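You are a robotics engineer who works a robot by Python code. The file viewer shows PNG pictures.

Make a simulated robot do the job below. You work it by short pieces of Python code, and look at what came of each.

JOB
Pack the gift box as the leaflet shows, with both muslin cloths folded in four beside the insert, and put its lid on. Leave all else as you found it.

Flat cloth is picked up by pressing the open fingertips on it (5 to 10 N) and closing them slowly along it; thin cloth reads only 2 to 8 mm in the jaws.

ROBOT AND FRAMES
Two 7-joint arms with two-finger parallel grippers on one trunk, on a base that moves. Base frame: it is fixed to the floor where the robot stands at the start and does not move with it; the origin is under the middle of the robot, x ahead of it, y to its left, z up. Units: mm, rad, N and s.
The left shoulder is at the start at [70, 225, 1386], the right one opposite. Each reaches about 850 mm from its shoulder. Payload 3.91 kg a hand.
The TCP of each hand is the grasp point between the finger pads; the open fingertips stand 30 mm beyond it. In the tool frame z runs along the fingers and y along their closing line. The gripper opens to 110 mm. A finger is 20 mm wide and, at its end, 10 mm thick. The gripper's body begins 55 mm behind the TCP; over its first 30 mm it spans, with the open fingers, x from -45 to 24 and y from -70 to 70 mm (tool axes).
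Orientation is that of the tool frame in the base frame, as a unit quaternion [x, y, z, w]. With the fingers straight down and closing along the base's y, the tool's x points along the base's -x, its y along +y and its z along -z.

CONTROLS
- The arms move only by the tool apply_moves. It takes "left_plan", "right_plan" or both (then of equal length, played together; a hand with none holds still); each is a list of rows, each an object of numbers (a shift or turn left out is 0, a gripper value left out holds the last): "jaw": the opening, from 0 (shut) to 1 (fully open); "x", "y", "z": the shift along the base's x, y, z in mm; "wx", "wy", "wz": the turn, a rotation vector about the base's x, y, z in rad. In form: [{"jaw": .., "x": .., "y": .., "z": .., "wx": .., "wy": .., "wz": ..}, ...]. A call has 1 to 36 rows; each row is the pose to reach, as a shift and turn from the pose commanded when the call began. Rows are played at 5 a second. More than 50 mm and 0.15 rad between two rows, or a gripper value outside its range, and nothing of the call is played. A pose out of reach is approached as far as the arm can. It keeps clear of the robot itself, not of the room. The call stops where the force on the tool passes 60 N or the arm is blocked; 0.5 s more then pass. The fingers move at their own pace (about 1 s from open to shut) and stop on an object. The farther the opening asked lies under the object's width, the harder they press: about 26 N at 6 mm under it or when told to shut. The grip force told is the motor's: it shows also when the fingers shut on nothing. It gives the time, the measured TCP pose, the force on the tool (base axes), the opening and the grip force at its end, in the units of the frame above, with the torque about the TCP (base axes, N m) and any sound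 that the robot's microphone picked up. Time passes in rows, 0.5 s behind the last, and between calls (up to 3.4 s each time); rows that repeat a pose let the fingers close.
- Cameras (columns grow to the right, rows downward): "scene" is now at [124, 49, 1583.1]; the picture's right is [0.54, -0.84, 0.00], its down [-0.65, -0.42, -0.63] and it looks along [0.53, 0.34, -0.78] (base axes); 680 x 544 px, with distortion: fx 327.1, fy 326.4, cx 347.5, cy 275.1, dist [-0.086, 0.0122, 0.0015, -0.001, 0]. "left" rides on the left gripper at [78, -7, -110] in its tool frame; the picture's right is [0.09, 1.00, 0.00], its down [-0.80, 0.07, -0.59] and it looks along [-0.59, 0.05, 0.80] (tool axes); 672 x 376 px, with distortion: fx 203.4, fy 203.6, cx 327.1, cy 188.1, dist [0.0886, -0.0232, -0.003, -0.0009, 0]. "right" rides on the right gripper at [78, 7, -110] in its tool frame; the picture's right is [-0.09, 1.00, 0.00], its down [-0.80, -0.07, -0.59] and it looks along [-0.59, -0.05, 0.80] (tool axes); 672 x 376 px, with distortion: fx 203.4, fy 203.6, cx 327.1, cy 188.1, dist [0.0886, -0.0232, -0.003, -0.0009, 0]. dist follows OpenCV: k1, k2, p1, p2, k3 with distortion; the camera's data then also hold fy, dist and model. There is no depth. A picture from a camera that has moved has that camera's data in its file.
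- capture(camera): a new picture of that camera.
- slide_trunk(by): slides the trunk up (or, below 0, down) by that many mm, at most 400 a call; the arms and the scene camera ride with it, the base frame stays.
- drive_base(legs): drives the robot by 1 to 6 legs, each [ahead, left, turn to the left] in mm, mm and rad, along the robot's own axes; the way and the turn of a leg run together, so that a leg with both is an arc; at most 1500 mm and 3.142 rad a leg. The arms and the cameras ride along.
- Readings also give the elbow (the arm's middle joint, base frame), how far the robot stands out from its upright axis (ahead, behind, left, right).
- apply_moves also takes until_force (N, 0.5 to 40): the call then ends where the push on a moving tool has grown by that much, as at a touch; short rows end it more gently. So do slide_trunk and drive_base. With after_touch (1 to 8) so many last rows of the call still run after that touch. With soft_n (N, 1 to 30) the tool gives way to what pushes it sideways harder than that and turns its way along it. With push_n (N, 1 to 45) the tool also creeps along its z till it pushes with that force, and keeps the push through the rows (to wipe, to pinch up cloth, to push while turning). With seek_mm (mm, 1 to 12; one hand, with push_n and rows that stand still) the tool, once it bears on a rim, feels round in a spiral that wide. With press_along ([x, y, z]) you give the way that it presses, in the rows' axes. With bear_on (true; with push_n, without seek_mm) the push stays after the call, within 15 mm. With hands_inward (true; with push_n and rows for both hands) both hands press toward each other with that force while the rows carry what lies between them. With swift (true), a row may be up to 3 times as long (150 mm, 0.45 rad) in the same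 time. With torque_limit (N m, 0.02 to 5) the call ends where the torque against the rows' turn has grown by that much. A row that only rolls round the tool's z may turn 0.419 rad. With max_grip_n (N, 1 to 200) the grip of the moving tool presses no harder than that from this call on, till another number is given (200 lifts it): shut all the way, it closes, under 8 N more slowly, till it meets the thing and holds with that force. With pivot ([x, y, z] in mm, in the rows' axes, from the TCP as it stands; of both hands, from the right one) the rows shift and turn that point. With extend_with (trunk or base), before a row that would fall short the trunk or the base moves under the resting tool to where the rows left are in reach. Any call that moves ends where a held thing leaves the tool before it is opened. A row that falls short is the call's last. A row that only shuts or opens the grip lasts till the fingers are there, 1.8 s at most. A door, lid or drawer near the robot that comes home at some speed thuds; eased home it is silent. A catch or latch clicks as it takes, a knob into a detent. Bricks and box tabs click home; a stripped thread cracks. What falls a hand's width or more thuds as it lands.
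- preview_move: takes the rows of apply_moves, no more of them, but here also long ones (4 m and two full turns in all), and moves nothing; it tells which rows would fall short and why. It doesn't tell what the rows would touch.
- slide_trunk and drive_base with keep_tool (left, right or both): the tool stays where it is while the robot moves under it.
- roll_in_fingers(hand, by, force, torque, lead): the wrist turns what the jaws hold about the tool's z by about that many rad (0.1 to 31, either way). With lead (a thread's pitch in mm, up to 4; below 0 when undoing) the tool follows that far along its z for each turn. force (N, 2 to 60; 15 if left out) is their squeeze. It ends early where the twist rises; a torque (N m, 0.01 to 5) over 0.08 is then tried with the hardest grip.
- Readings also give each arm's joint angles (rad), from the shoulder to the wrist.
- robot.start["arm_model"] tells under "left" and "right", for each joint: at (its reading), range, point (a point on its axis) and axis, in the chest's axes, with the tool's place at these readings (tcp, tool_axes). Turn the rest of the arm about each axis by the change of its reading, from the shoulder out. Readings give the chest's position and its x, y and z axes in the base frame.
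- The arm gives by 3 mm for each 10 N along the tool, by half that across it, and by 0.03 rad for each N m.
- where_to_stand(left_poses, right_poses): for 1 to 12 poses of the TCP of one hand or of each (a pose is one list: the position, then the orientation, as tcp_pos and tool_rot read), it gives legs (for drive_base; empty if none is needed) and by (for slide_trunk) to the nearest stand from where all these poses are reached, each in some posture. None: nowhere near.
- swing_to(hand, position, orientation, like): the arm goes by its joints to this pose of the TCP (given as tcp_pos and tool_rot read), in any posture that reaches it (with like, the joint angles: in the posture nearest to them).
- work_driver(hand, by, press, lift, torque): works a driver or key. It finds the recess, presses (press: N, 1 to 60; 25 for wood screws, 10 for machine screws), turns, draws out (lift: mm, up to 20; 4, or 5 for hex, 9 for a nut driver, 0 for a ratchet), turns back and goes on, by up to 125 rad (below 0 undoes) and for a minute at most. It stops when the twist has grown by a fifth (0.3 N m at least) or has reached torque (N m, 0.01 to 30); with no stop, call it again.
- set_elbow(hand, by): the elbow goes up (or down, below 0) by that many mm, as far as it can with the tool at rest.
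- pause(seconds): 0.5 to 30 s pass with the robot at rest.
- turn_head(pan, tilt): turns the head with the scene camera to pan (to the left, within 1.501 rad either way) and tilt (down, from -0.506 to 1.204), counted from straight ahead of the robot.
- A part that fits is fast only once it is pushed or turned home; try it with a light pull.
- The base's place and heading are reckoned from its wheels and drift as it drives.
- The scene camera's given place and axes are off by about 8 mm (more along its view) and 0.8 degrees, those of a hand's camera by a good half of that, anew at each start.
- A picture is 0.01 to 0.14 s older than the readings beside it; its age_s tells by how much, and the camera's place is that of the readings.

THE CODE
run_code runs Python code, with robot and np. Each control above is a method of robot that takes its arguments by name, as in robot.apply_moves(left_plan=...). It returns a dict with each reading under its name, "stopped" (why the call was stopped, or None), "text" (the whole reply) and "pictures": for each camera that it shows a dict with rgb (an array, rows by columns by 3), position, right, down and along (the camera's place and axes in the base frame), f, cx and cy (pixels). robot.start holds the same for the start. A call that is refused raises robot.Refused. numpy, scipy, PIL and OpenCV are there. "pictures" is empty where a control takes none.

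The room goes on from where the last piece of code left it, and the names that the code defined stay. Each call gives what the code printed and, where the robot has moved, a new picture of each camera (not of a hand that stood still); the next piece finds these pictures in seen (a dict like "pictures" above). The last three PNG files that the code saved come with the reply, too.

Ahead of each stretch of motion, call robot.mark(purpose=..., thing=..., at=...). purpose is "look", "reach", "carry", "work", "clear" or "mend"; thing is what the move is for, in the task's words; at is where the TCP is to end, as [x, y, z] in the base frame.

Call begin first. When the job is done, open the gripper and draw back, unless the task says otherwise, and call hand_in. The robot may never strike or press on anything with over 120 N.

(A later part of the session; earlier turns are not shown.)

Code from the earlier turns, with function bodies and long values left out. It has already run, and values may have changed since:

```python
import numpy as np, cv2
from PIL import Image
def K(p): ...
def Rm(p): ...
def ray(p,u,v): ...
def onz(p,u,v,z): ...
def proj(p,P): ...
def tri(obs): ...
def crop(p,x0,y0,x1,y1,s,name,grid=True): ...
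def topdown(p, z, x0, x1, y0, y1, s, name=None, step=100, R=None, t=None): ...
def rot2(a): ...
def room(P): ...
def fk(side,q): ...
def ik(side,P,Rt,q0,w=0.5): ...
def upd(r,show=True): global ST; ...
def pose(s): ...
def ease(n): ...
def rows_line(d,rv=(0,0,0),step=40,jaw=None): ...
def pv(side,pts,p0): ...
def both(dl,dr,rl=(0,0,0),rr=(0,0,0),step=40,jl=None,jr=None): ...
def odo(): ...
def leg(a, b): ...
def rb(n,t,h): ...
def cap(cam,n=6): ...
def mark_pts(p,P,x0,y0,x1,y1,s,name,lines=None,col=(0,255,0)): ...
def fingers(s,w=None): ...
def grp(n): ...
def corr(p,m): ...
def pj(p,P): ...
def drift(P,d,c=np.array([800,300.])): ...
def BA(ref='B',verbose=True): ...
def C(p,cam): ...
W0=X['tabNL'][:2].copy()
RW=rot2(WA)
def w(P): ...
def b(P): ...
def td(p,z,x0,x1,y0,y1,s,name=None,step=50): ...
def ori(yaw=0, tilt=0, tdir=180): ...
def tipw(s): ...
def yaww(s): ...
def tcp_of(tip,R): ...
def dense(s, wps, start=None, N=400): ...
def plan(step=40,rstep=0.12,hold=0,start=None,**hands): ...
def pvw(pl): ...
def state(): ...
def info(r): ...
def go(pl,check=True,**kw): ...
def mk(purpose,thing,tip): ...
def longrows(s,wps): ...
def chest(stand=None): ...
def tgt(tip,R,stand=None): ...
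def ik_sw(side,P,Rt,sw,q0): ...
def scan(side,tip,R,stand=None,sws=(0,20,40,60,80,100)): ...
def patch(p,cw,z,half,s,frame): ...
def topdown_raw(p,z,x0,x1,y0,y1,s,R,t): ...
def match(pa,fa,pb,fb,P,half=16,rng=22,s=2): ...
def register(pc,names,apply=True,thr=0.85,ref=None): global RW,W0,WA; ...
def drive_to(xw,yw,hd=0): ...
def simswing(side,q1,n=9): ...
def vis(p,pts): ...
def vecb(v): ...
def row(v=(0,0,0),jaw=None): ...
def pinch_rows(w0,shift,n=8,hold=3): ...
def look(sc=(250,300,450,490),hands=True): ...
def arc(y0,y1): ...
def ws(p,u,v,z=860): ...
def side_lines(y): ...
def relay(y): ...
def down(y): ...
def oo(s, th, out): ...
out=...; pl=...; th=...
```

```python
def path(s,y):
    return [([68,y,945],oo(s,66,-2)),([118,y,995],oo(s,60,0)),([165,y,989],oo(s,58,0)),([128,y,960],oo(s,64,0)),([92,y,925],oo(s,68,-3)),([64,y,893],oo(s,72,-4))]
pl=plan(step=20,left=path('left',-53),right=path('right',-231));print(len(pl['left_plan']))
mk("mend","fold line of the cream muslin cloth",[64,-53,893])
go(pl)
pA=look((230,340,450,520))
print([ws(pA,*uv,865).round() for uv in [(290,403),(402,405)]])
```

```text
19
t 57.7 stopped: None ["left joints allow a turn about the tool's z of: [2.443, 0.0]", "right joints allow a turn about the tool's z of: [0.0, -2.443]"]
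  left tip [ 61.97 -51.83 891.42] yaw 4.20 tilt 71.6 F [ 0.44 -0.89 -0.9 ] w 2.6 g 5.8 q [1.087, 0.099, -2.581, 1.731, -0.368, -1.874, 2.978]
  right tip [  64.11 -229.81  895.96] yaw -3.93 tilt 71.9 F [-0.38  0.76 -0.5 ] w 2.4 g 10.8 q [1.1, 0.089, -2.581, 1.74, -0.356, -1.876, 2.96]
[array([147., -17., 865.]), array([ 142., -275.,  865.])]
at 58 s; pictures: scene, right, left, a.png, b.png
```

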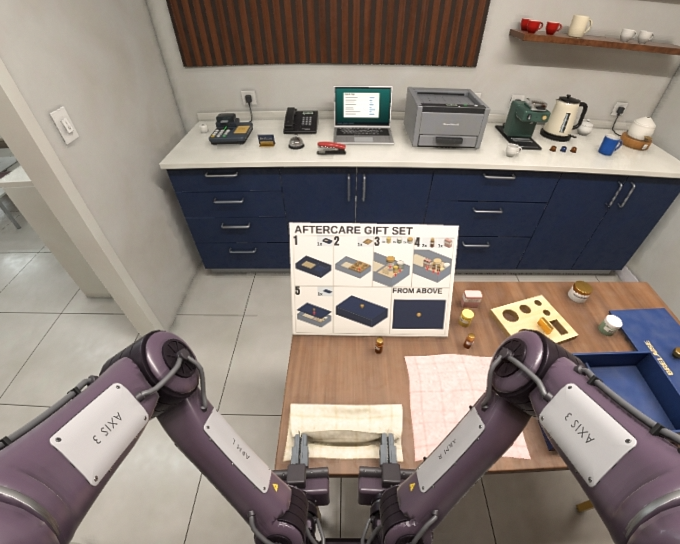

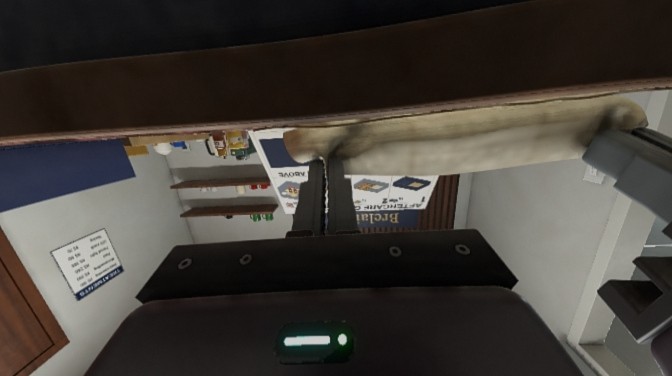

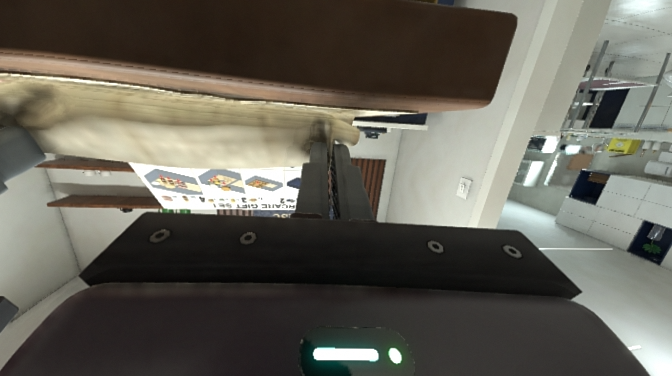

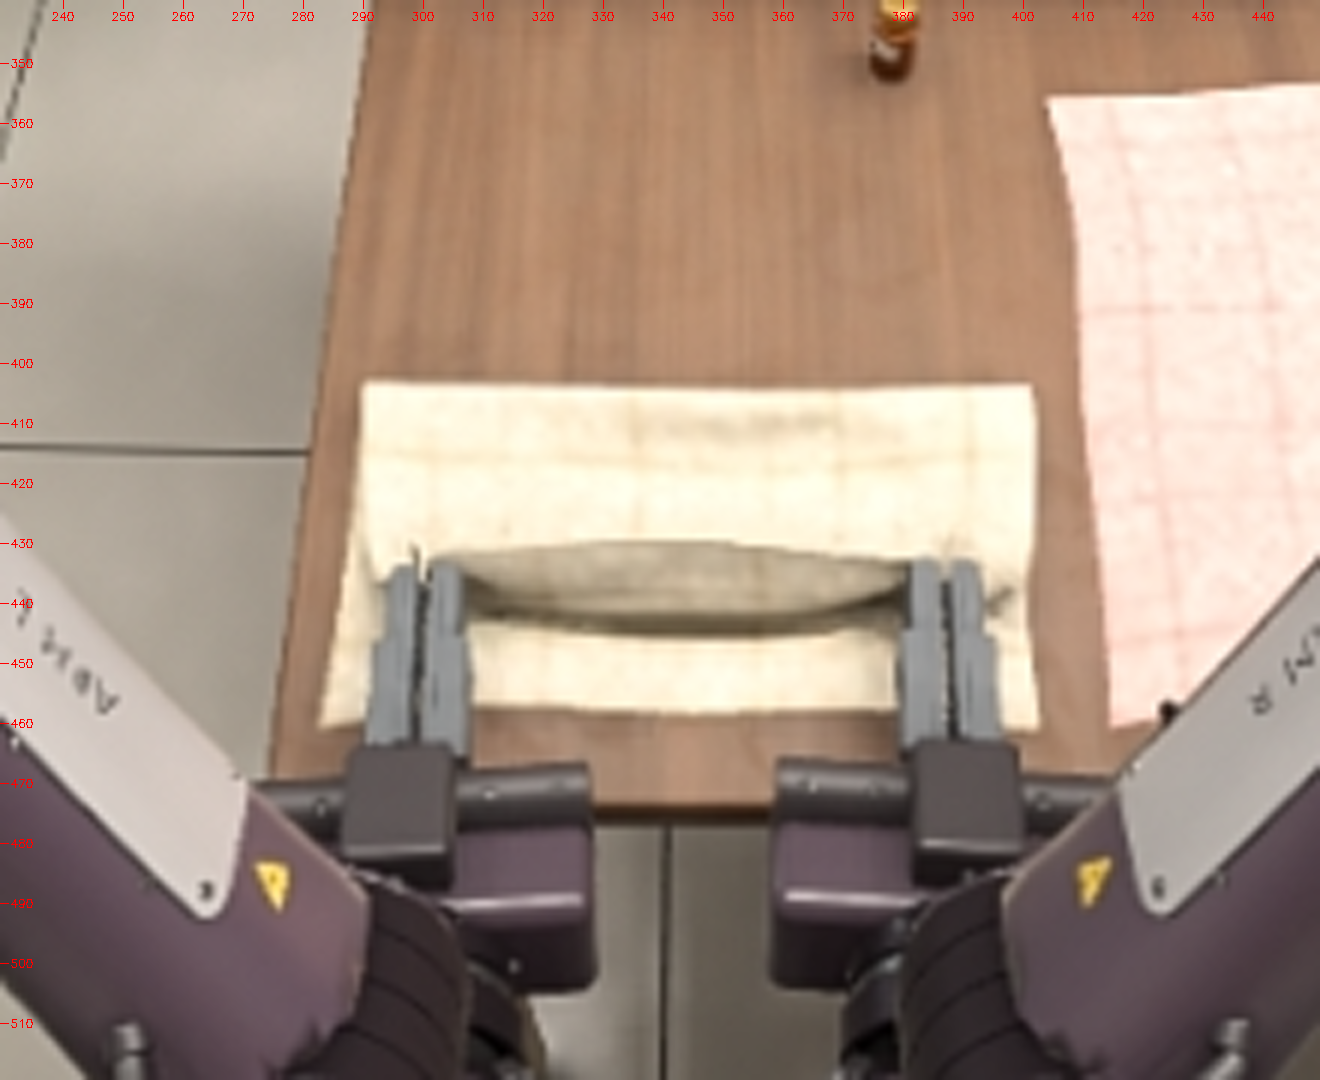

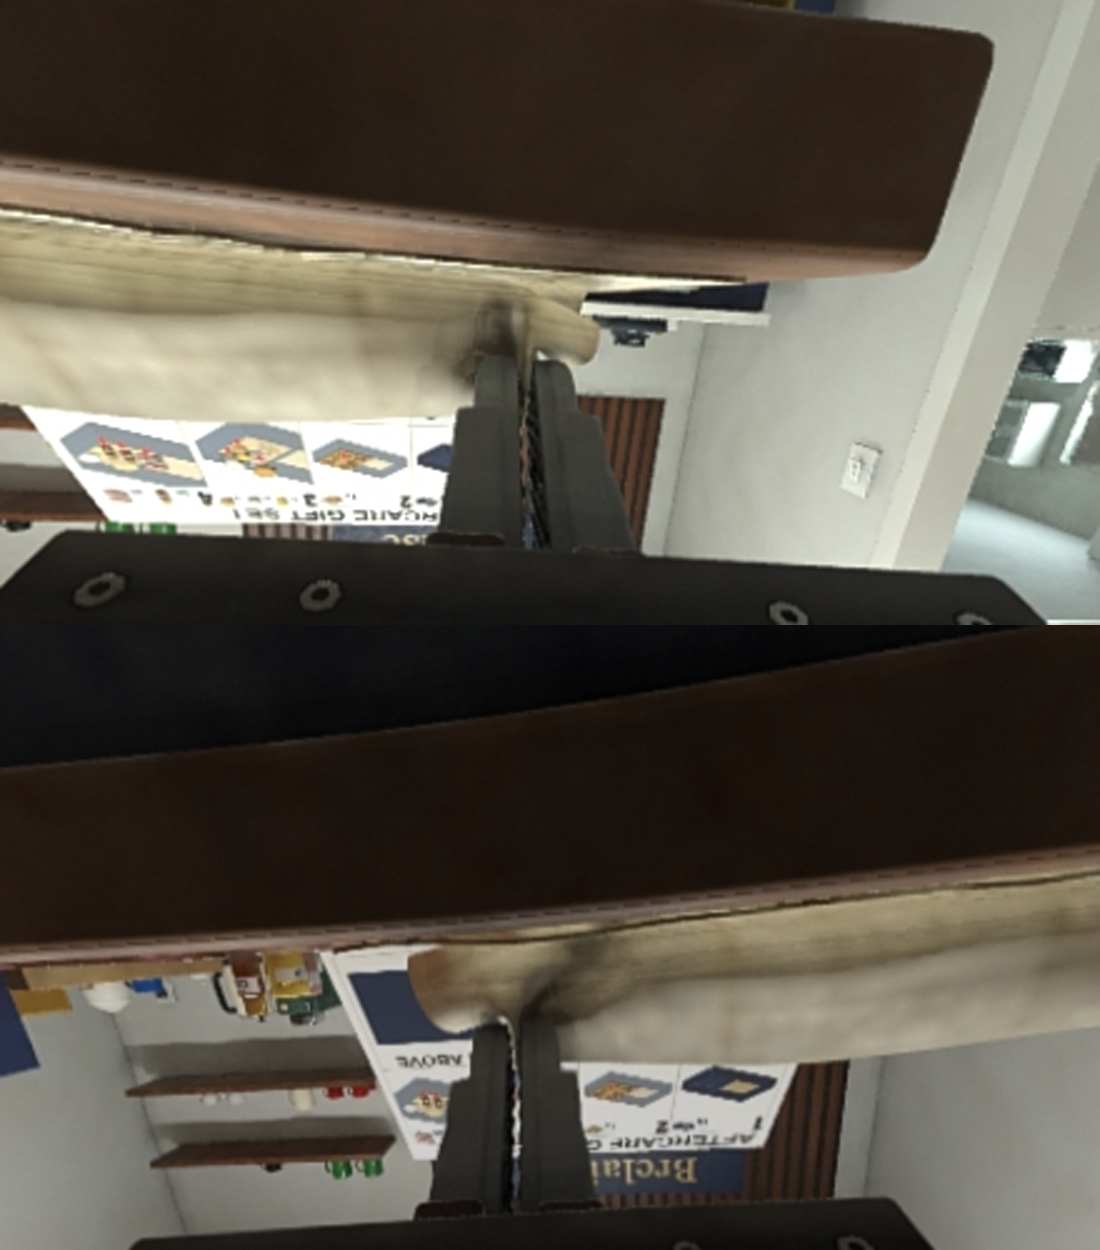

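```python
mk("clear","cream muslin cloth",[15,-52,915])
def rel(s,y): return [([50,y,897],oo(s,70,-4),26),([28,y,908],oo(s,64,-2),26),([15,y,925],oo(s,56,0),26)]
pl=plan(step=14,left=rel('left',-50),right=rel('right',-232))
for s in('left','right'):
    pl[s+'_plan']=[row(jaw=26),row([-2,0,0],26)]+[dict(r_,jaw=26/110) for r_ in pl[s+'_plan']]
go(pl)
pA=look((230,340,450,520))
```

```text
t 60.5 stopped: None ["left joints allow a turn about the tool's z of: [2.269, -0.175]", "right joints allow a turn about the tool's z of: [0.175, -2.269]"]
  left tip [ 16.73 -50.94 924.38] yaw 0.10 tilt 56.1 F [-0.92 -0.53 -0.7 ] w 25.8 g 0.0 q [1.199, 0.283, -2.482, 2.08, -0.449, -1.758, 2.885]
  right tip [  15.11 -232.52  921.93] yaw -0.00 tilt 56.0 F [ 0.28 -0.41  0.  ] w 26.7 g 0.0 q [1.203, 0.269, -2.489, 2.075, -0.456, -1.749, 2.894]
at 60 s; pictures: scene, right, left, a.png, b.png
```

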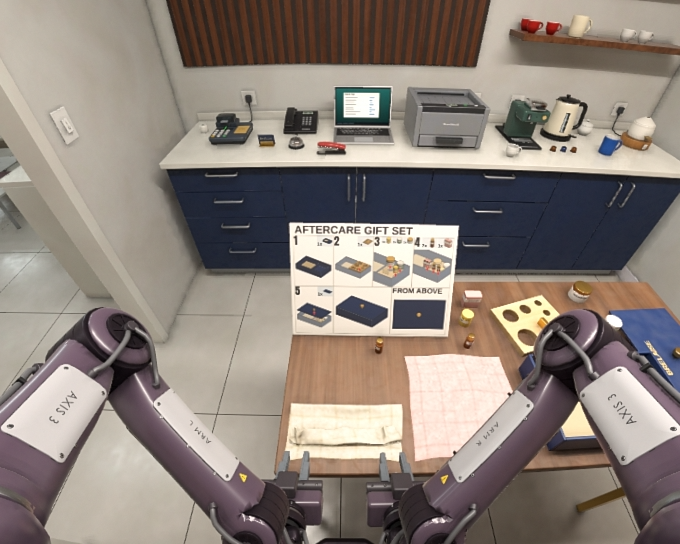

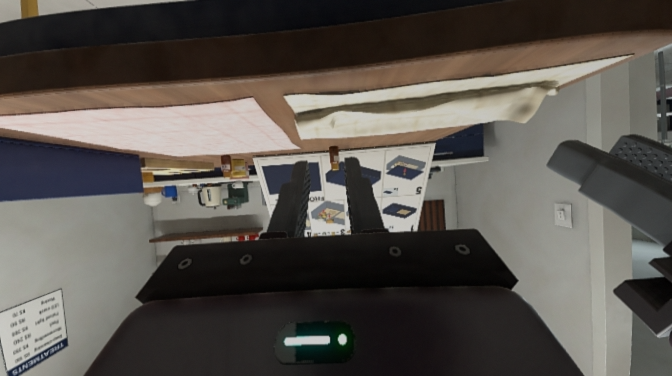

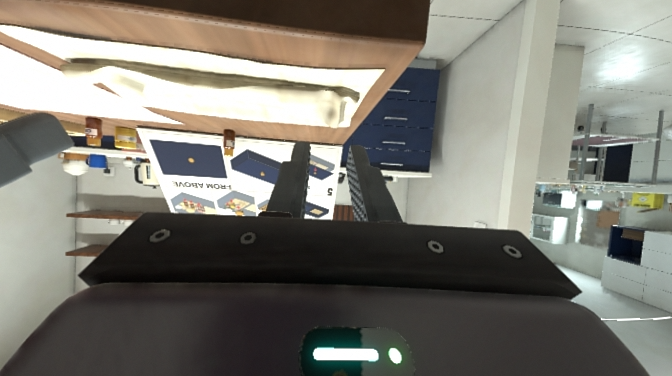

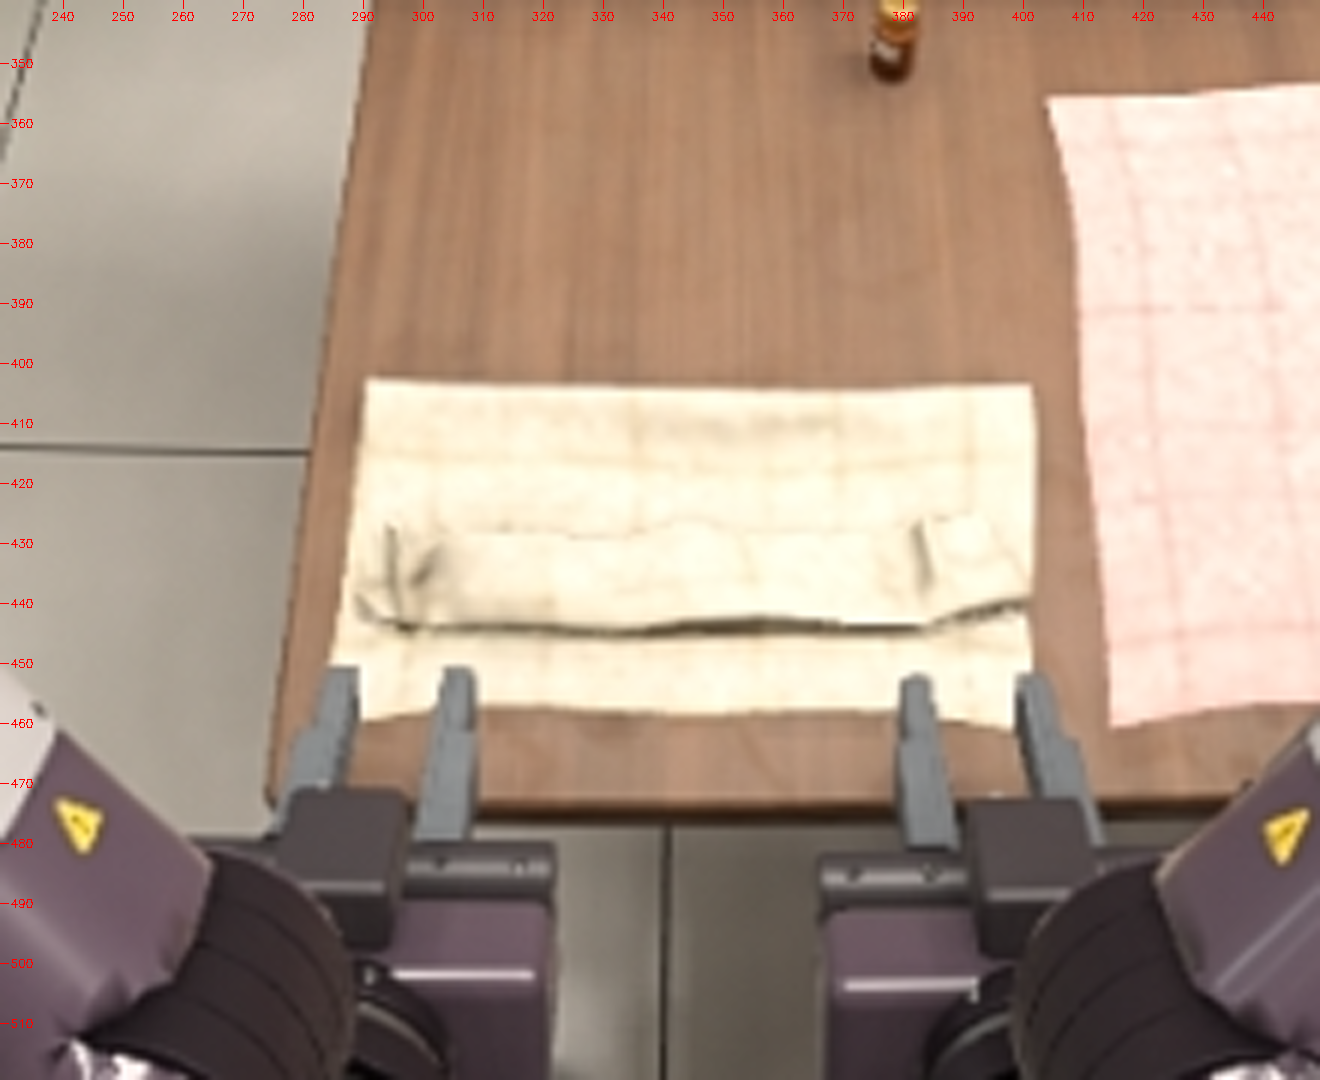

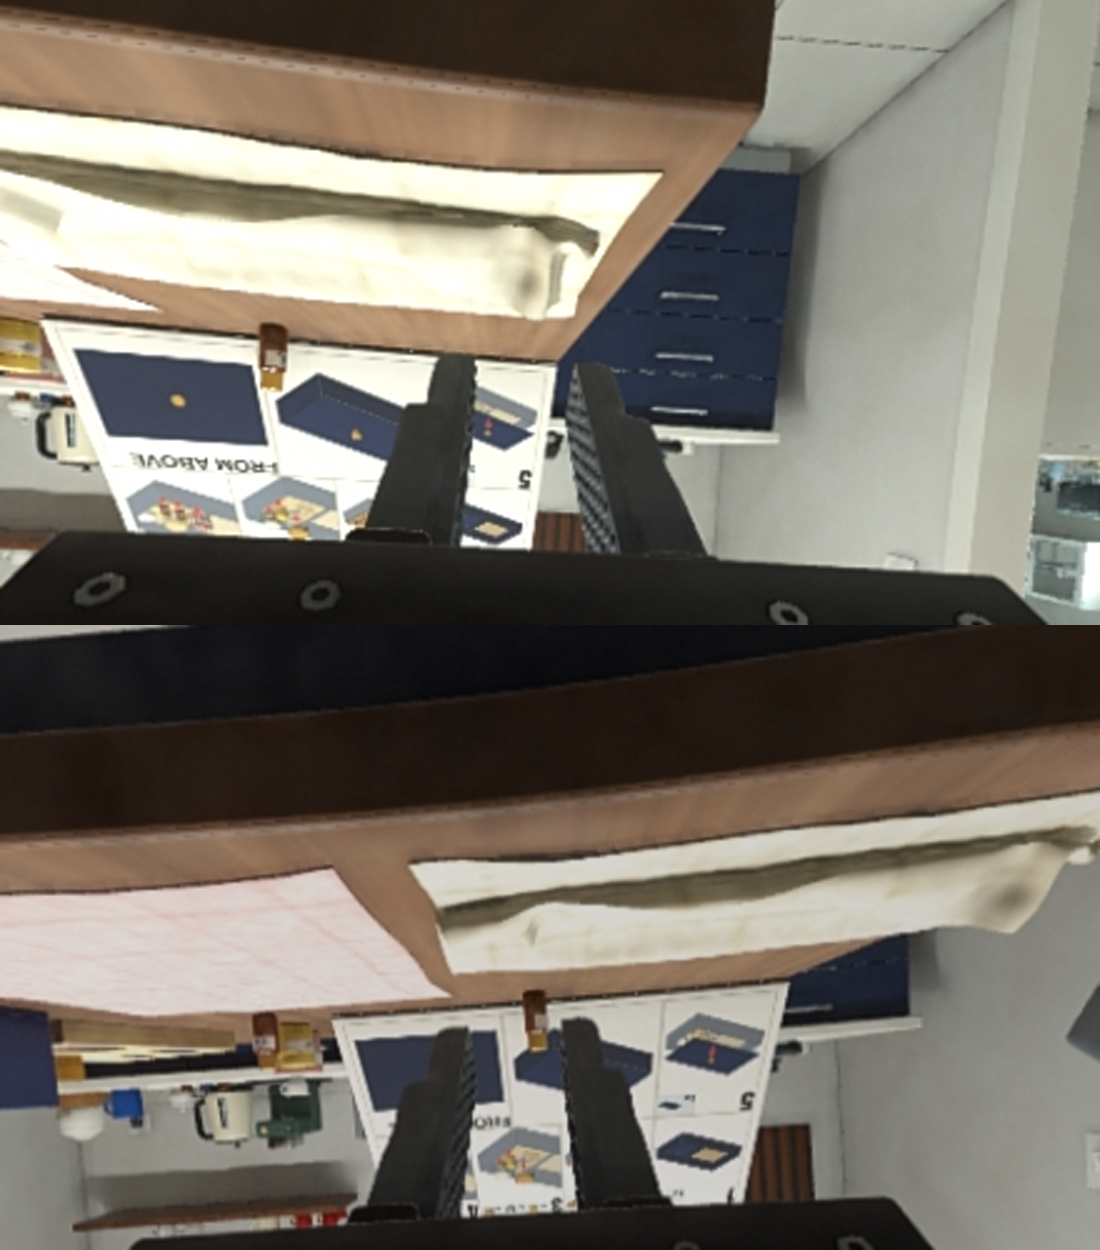

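```python
def enh(im,lo=None,g=3.0):
    f=im.astype('f4');bl=cv2.GaussianBlur(f,(0,0),25);m=(f.mean(2)>170).astype('f4')[...,None]
    bl=cv2.GaussianBlur(f*m,(0,0),25)/np.maximum(cv2.GaussianBlur(m,(0,0),25)[...,None],1e-3)
    return np.clip(np.where(m>0,190+(f-bl)*g,f*.6),0,255).astype('u1')
def tdv(p,z,x0,x1,y0,y1,s=4,name='a.png',e=True,step=25):
    im=topdown_raw(p,z,x0,x1,y0,y1,s,RW,W0)
    if e: im=enh(im)
    for x in range(int(np.ceil(x0/step))*step,int(x1)+1,step):
        r=int((x1-x)*s);cv2.putText(im,str(x),(2,r+4),0,0.45,(255,0,0),1)
        for y in range(int(np.ceil(y0/step))*step,int(y1)+1,step): cv2.drawMarker(im,(int((y1-y)*s),r),(0,160,0),cv2.MARKER_CROSS,5,1)
    for y in range(int(np.ceil(y0/step))*step,int(y1)+1,step): cv2.putText(im,str(y),(int((y1-y)*s)-16,12),0,0.45,(255,0,0),1)
    if name: Image.fromarray(im).save(name)
    return im
pA=C(cap('scene',10),'scene');tdv(pA,866,0,170,-300,10,4.5)
LA=C(cap('left',4),'left');RA=C(cap('right',4),'right')
a=mark_pts(LA,[],150,50,400,150,6,None);c=mark_pts(RA,[],270,60,570,160,5,None);Image.fromarray(np.vstack([a,c])).save('b.png')
```

```text
at 60 s; pictures: a.png, b.png
```

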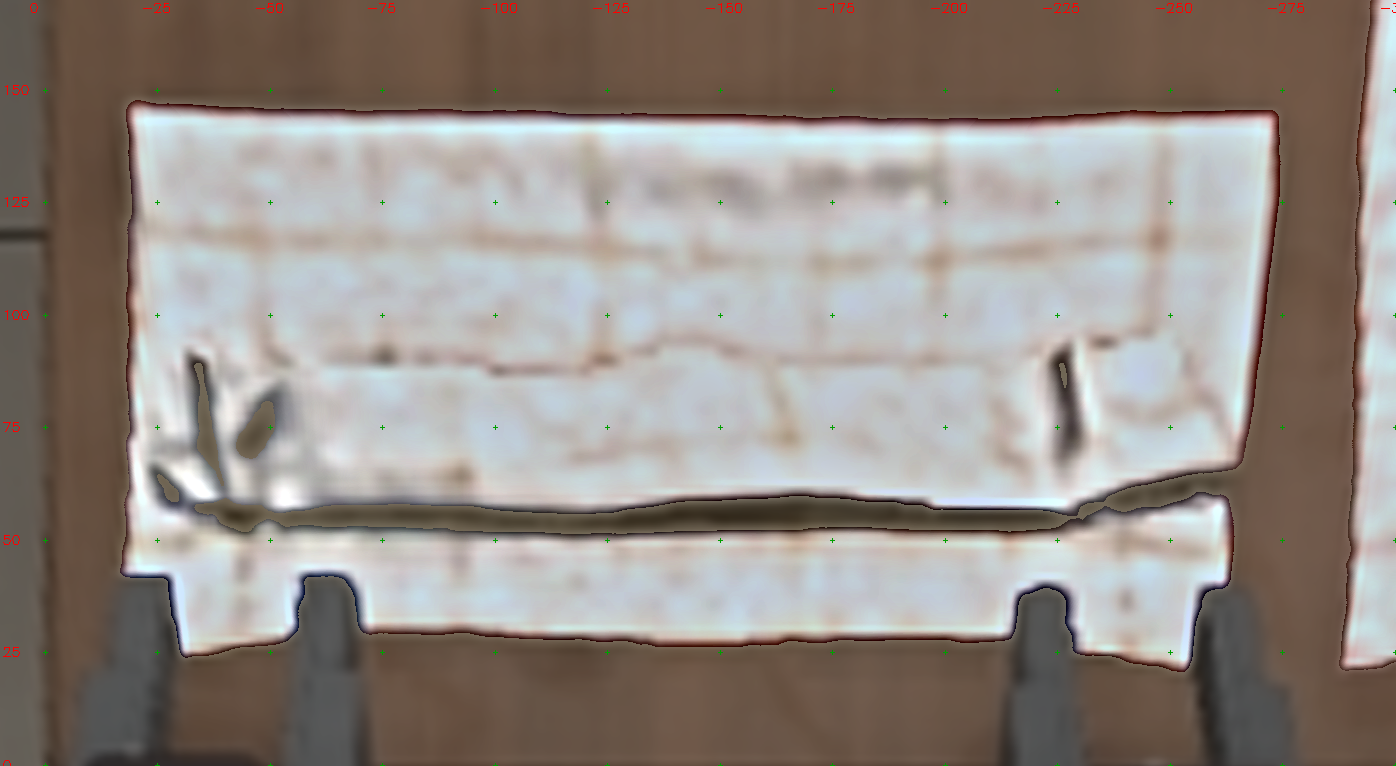

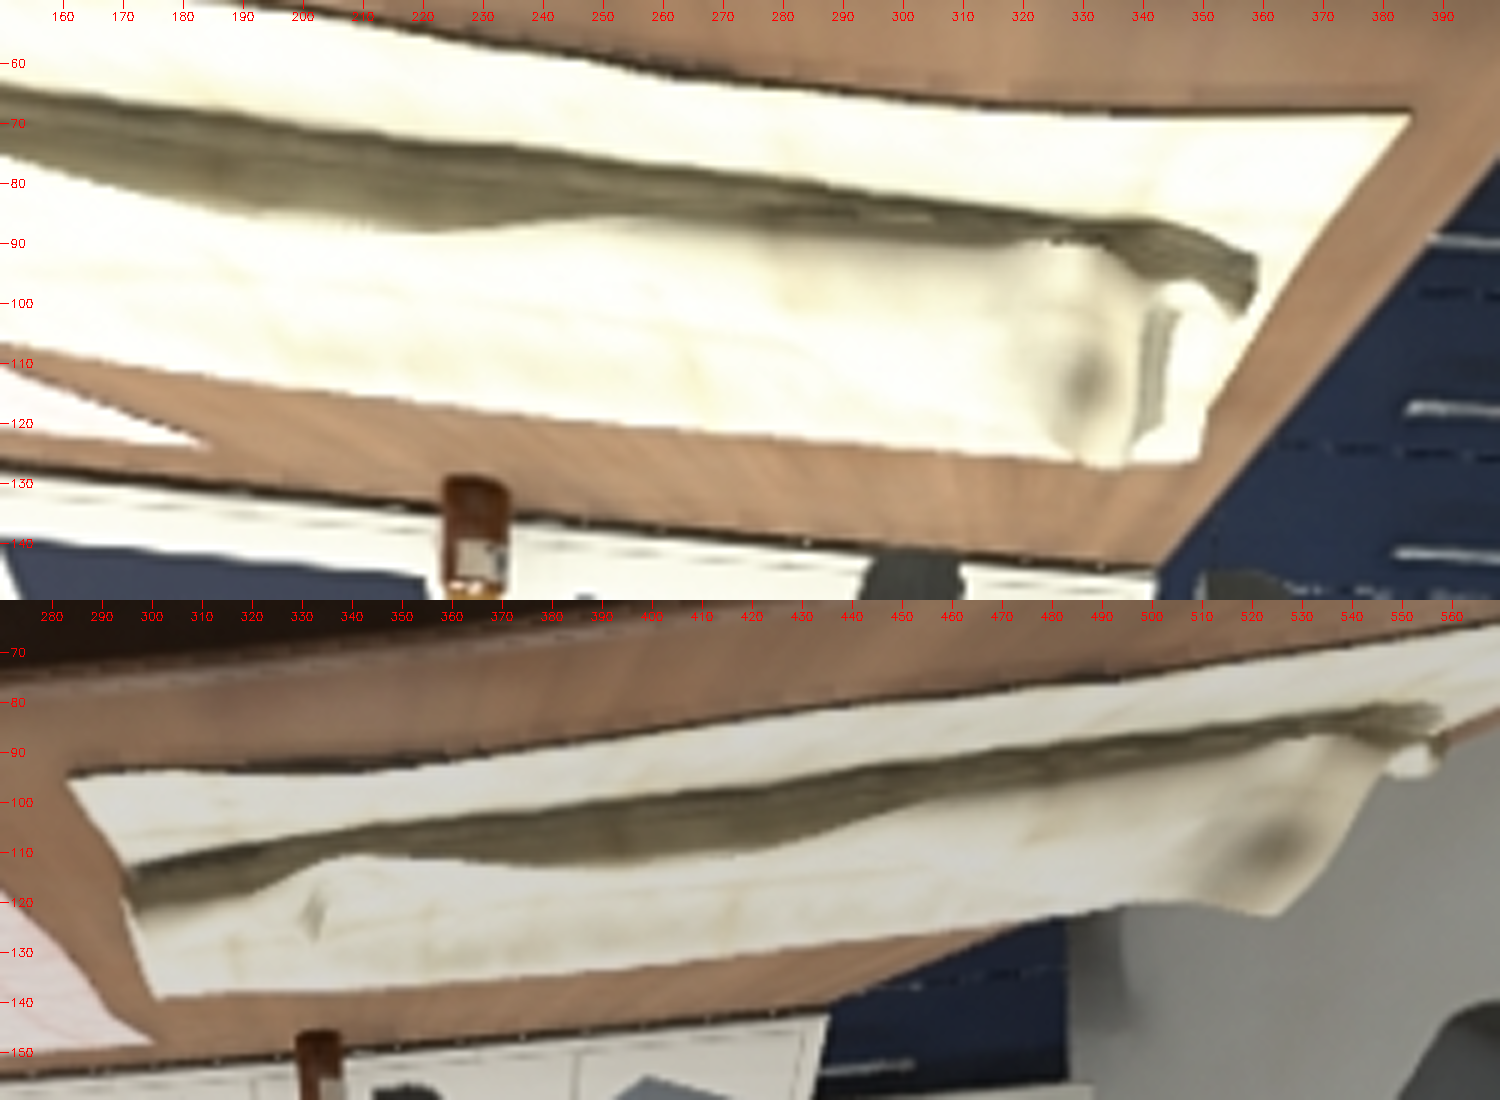

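```python
mk("mend","hem of the cream muslin cloth",[105,-72,867])
def pth(y): return [([70,y,925],ori(0,25),45),([103,y,895],ori(0,3),45),([106,y,868],ori(),45)]
go(plan(step=30,hold=1,left=pth(-72),right=pth(-206)))
```

```text
t 63.5 stopped: None ["left joints allow a turn about the tool's z of: [6.109, -0.524]", "right joints allow a turn about the tool's z of: [3.665, -0.873]"]
  left tip [105.2  -72.02 869.4 ] yaw -0.23 tilt 0.3 F [-0.06 -0.19 -0.9 ] w 44.7 g 0.0 q [0.894, 0.428, -1.389, 1.473, -1.356, -0.595, 2.494]
  right tip [ 105.05 -207.75  869.1 ] yaw 0.11 tilt 0.3 F [ 0.1   0.28 -0.4 ] w 45.0 g 0.1 q [0.103, -0.119, -0.157, 1.487, -1.225, -1.681, 1.384]
at 63 s; pictures: scene, right, left
```

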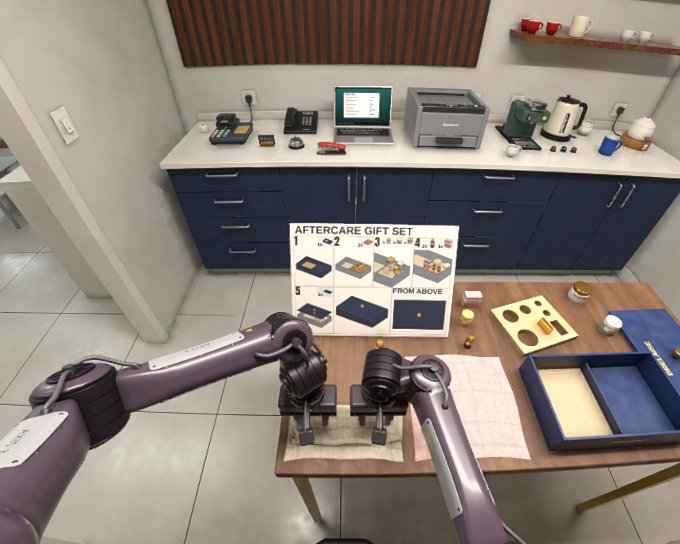

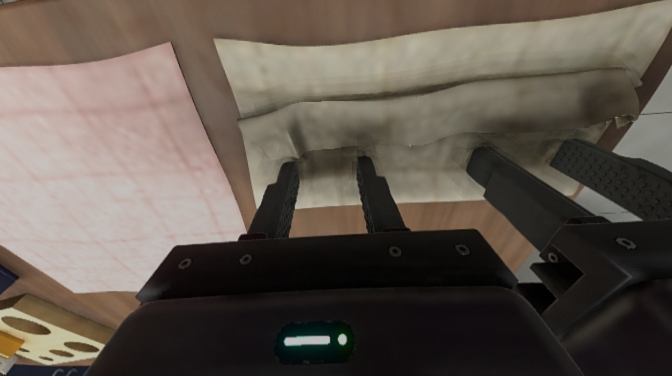

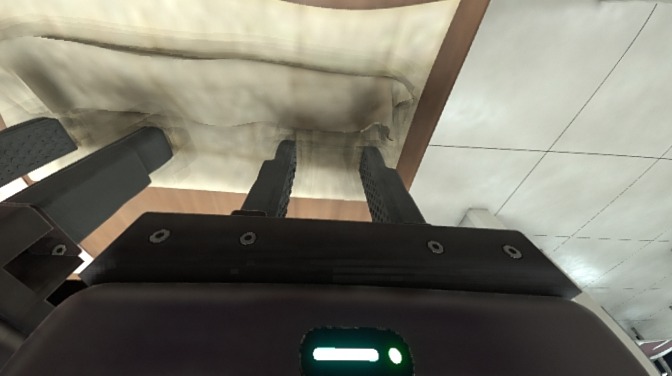

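```python
mk("mend","hem of the cream muslin cloth",[15,-72,866])
def pth(y): return [([103,y,865.5],ori()),([60,y,865.5],ori()),([22,y,866],ori())]
go(plan(step=11,left=pth(-71),right=pth(-208)))
pA=look((230,340,450,520))
```

```text
t 65.7 stopped: None ["left joints allow a turn about the tool's z of: [6.109, -0.349]", "right joints allow a turn about the tool's z of: [3.491, -0.698]"]
  left tip [ 24.49 -70.96 864.  ] yaw 0.36 tilt 0.2 F [0.38 0.5  0.5 ] w 44.7 g 0.0 q [0.859, 0.508, -1.513, 1.735, -1.344, -0.658, 2.712]
  right tip [  23.38 -206.22  865.5 ] yaw 0.25 tilt 0.6 F [0.26 0.76 0.1 ] w 45.0 g 0.0 q [-0.154, -0.056, -0.243, 1.752, -1.19, -1.665, 1.412]
at 66 s; pictures: scene, right, left, a.png, b.png
```

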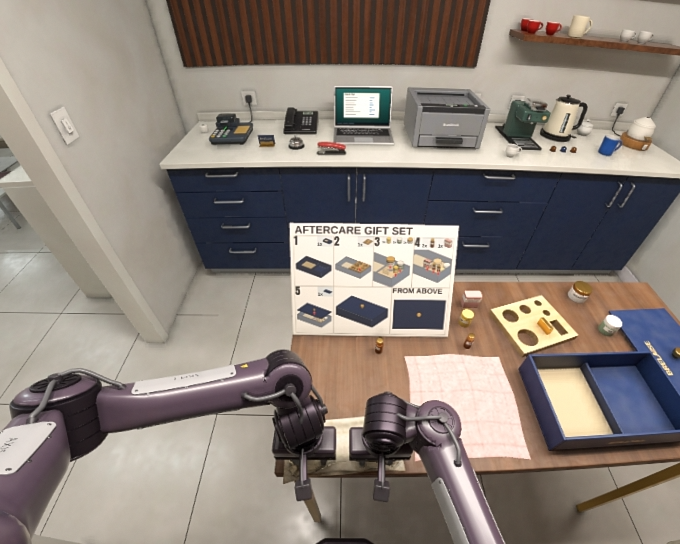

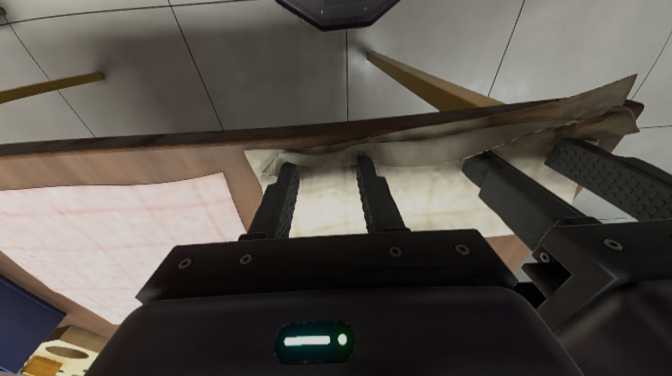

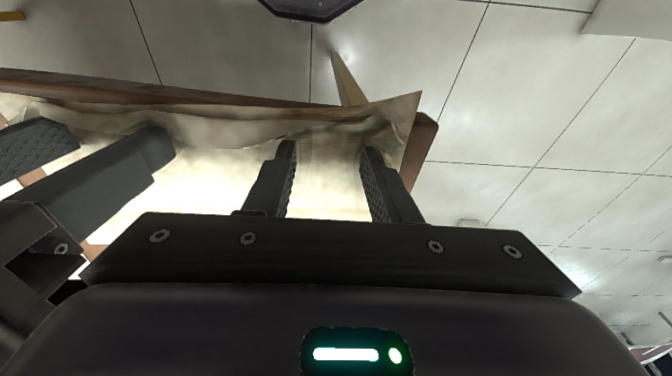

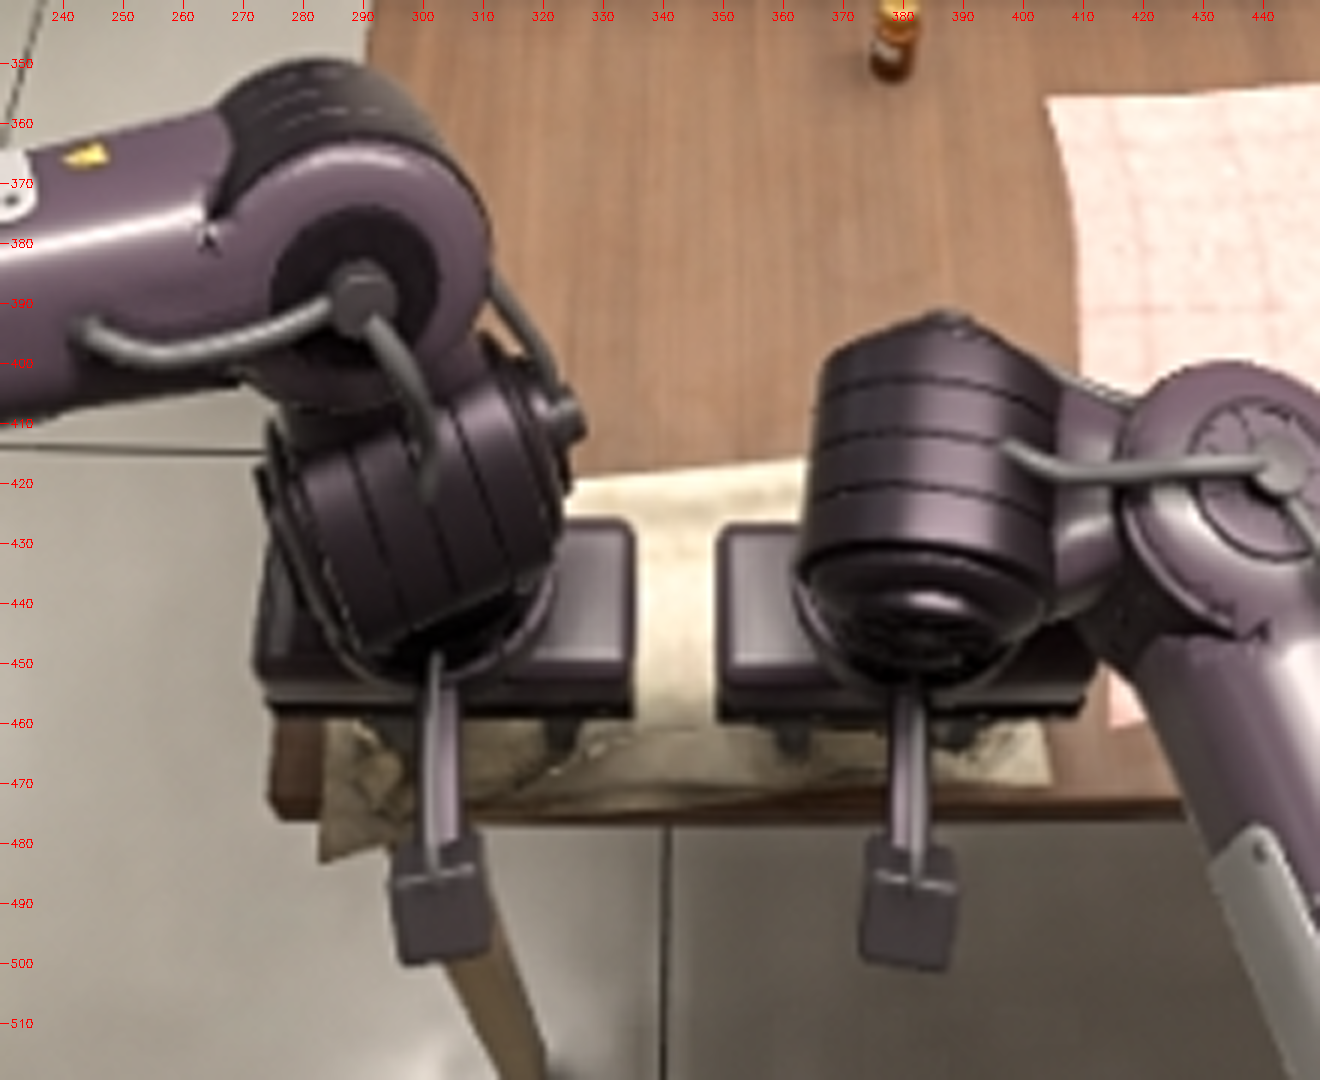

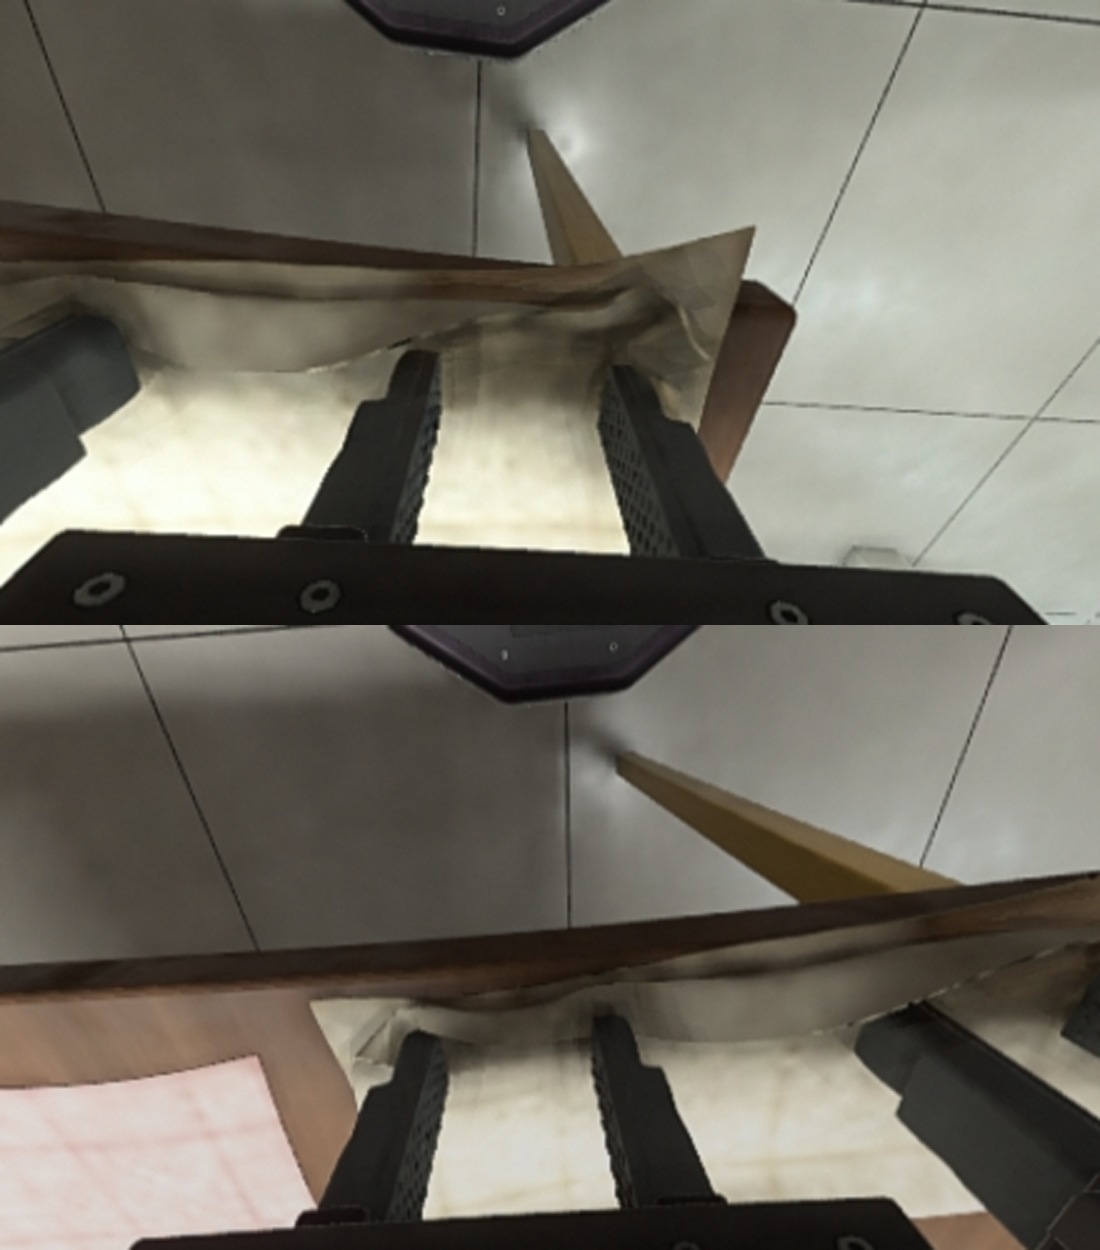

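```python
mk("clear","cream muslin cloth",[170,-60,940])
pl=plan(step=35,left=[([26,-71,895],ori()),([90,-60,935],ori(-40),40),([175,-70,940],ori(-100),40)],right=[([25,-207,895],ori()),([40,-260,925],ori(),40),([50,-330,925],ori(),40)])
print(pvw(pl));go(pl)
pA=C(cap('scene',10),'scene');tdv(pA,863,-40,160,-300,10,4.5);
```

```text
right hand would fall short: row 12, 13, 14, 15, 16, 17 (row 12: the arm would meet the robot's body; short by 5.0 mm and 0.0 rad; another posture of the arm reaches the last pose; with extend_with the robot looks for a place from which the rows are in reach)
Traceback (most recent call last):
  File "code44", line 4, in <module>
    print(pvw(pl));go(pl)
                   ~~^^^^
  File "code21", line 52, in go
    if 'every row is in reach' not in t: raise RuntimeError(t)
                                         ^^^^^^^^^^^^^^^^^^^^^
RuntimeError: right hand would fall short: row 12, 13, 14, 15, 16, 17 (row 12: the arm would meet the robot's body; short by 5.0 mm and 0.0 rad; another posture of the arm reaches the last pose; with extend_with the robot looks for a place from which the rows are in reach)
at 66 s; pictures: scene
```

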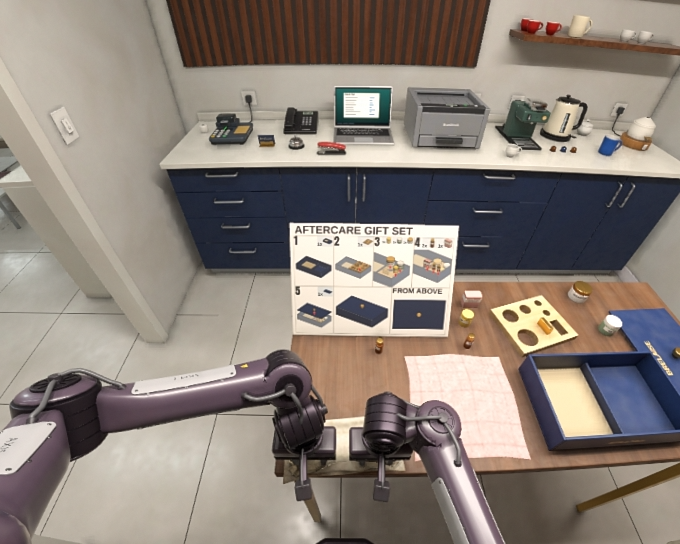

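```python
pl=plan(step=35,left=[([26,-71,895],ori()),([90,-60,935],ori(-40),40),([175,-70,940],ori(-100),40)],right=[([25,-207,895],ori()),([25,-222,920],ori(),40),([25,-232,935],ori(),40)])
go(pl)
tip=[40,-310,935];P,Rt=tgt(tip,ori());q,e=ik_sw('right',P,Rt,np.radians(95),np.array([1,.5,-1.5,1.4,-1.3,-.5,2.4]));print(q,e);simswing('right',q)
```

```text
t 70.5 stopped: None ["left joints allow a turn about the tool's z of: [4.189, -2.094]", "right joints allow a turn about the tool's z of: [3.142, -0.175]"]
  left tip [174.01 -68.69 941.7 ] yaw -100.32 tilt 0.4 F [ 0.76  0.06 -0.7 ] w 40.7 g 0.0 q [1.534, 0.318, -2.021, 1.471, -1.103, 0.003, 0.99]
  right tip [  25.29 -233.12  935.  ] yaw -0.45 tilt 0.5 F [-0.19  0.06  0.  ] w 39.9 g 0.0 q [-0.271, -0.049, -0.284, 2.047, -0.478, -1.833, 0.728]
[ 1.15  0.81 -1.63  1.98 -1.34 -0.41  2.69] 1.8936286229540583e-12
   tip [  21. -235.  934.] z [-0.01  0.  ] cam [ -68. -235. 1075.] elb [-306. -350. 1091.]
   tip [  87. -180.  976.] z [0.28 0.07] cam [ -38. -195. 1084.] elb [-255. -379. 1084.]
   tip [ 117. -126. 1012.] z [0.45 0.19] cam [ -25. -161. 1091.] elb [-204. -409. 1089.]
   tip [ 118.  -85. 1028.] z [0.5  0.32] cam [ -26. -143. 1089.] elb [-156. -439. 1105.]
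   tip [ 102.  -70. 1020.] z [0.46 0.4 ] cam [ -34. -145. 1079.] elb [-114. -468. 1131.]
   tip [ 83. -89. 994.] z [0.37 0.4 ] cam [ -43. -169. 1066.] elb [ -81. -497. 1166.]
   tip [  68. -140.  962.] z [0.26 0.32] cam [ -49. -210. 1059.] elb [ -58. -525. 1206.]
   tip [  55. -218.  940.] z [0.14 0.17] cam [ -51. -260. 1061.] elb [ -46. -551. 1249.]
   tip [  40. -310.  935.] z [-0.  0.] cam [ -50. -310. 1075.] elb [ -46. -576. 1292.]
at 71 s; pictures: scene, right, left
```

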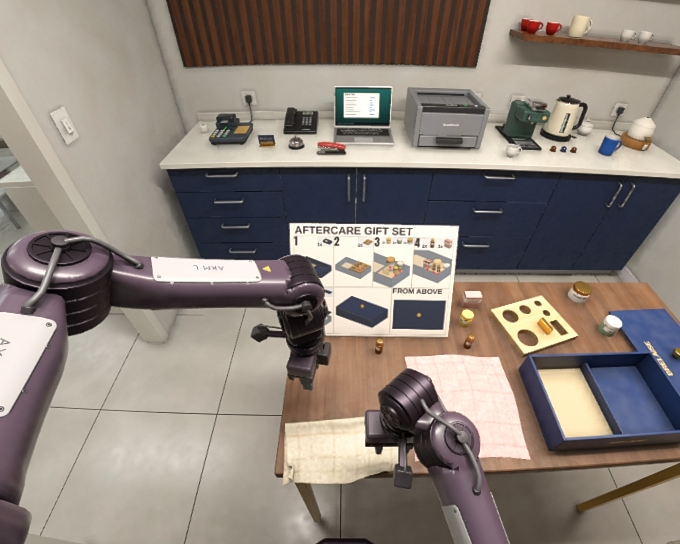

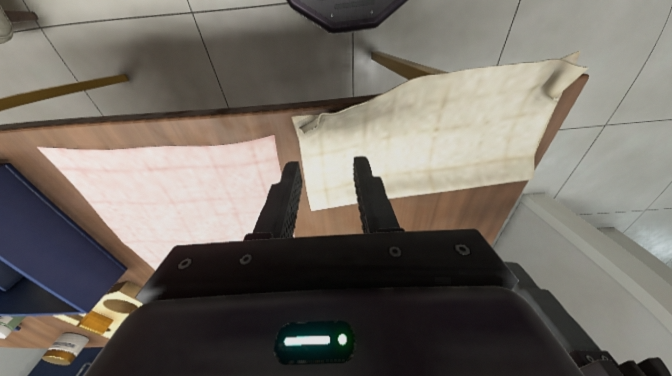

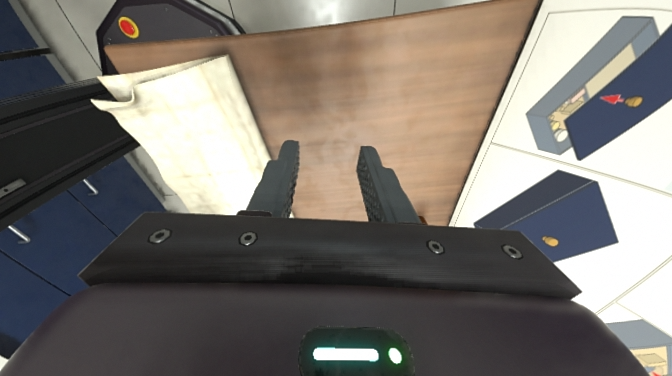

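```python
pA=C(cap('scene',10),'scene');LA=C(cap('left',4),'left');RA=C(cap('right',4),'right')
a=tdv(pA,863,-50,140,-300,10,4.5,None);c=tdv(RA,863,-50,140,-300,10,4.5,None,e=False)
Image.fromarray(np.vstack([a,c])).save('a.png')
crop(LA,70,30,290,220,6,'b.png')
```

```text
at 71 s; pictures: a.png, b.png
```

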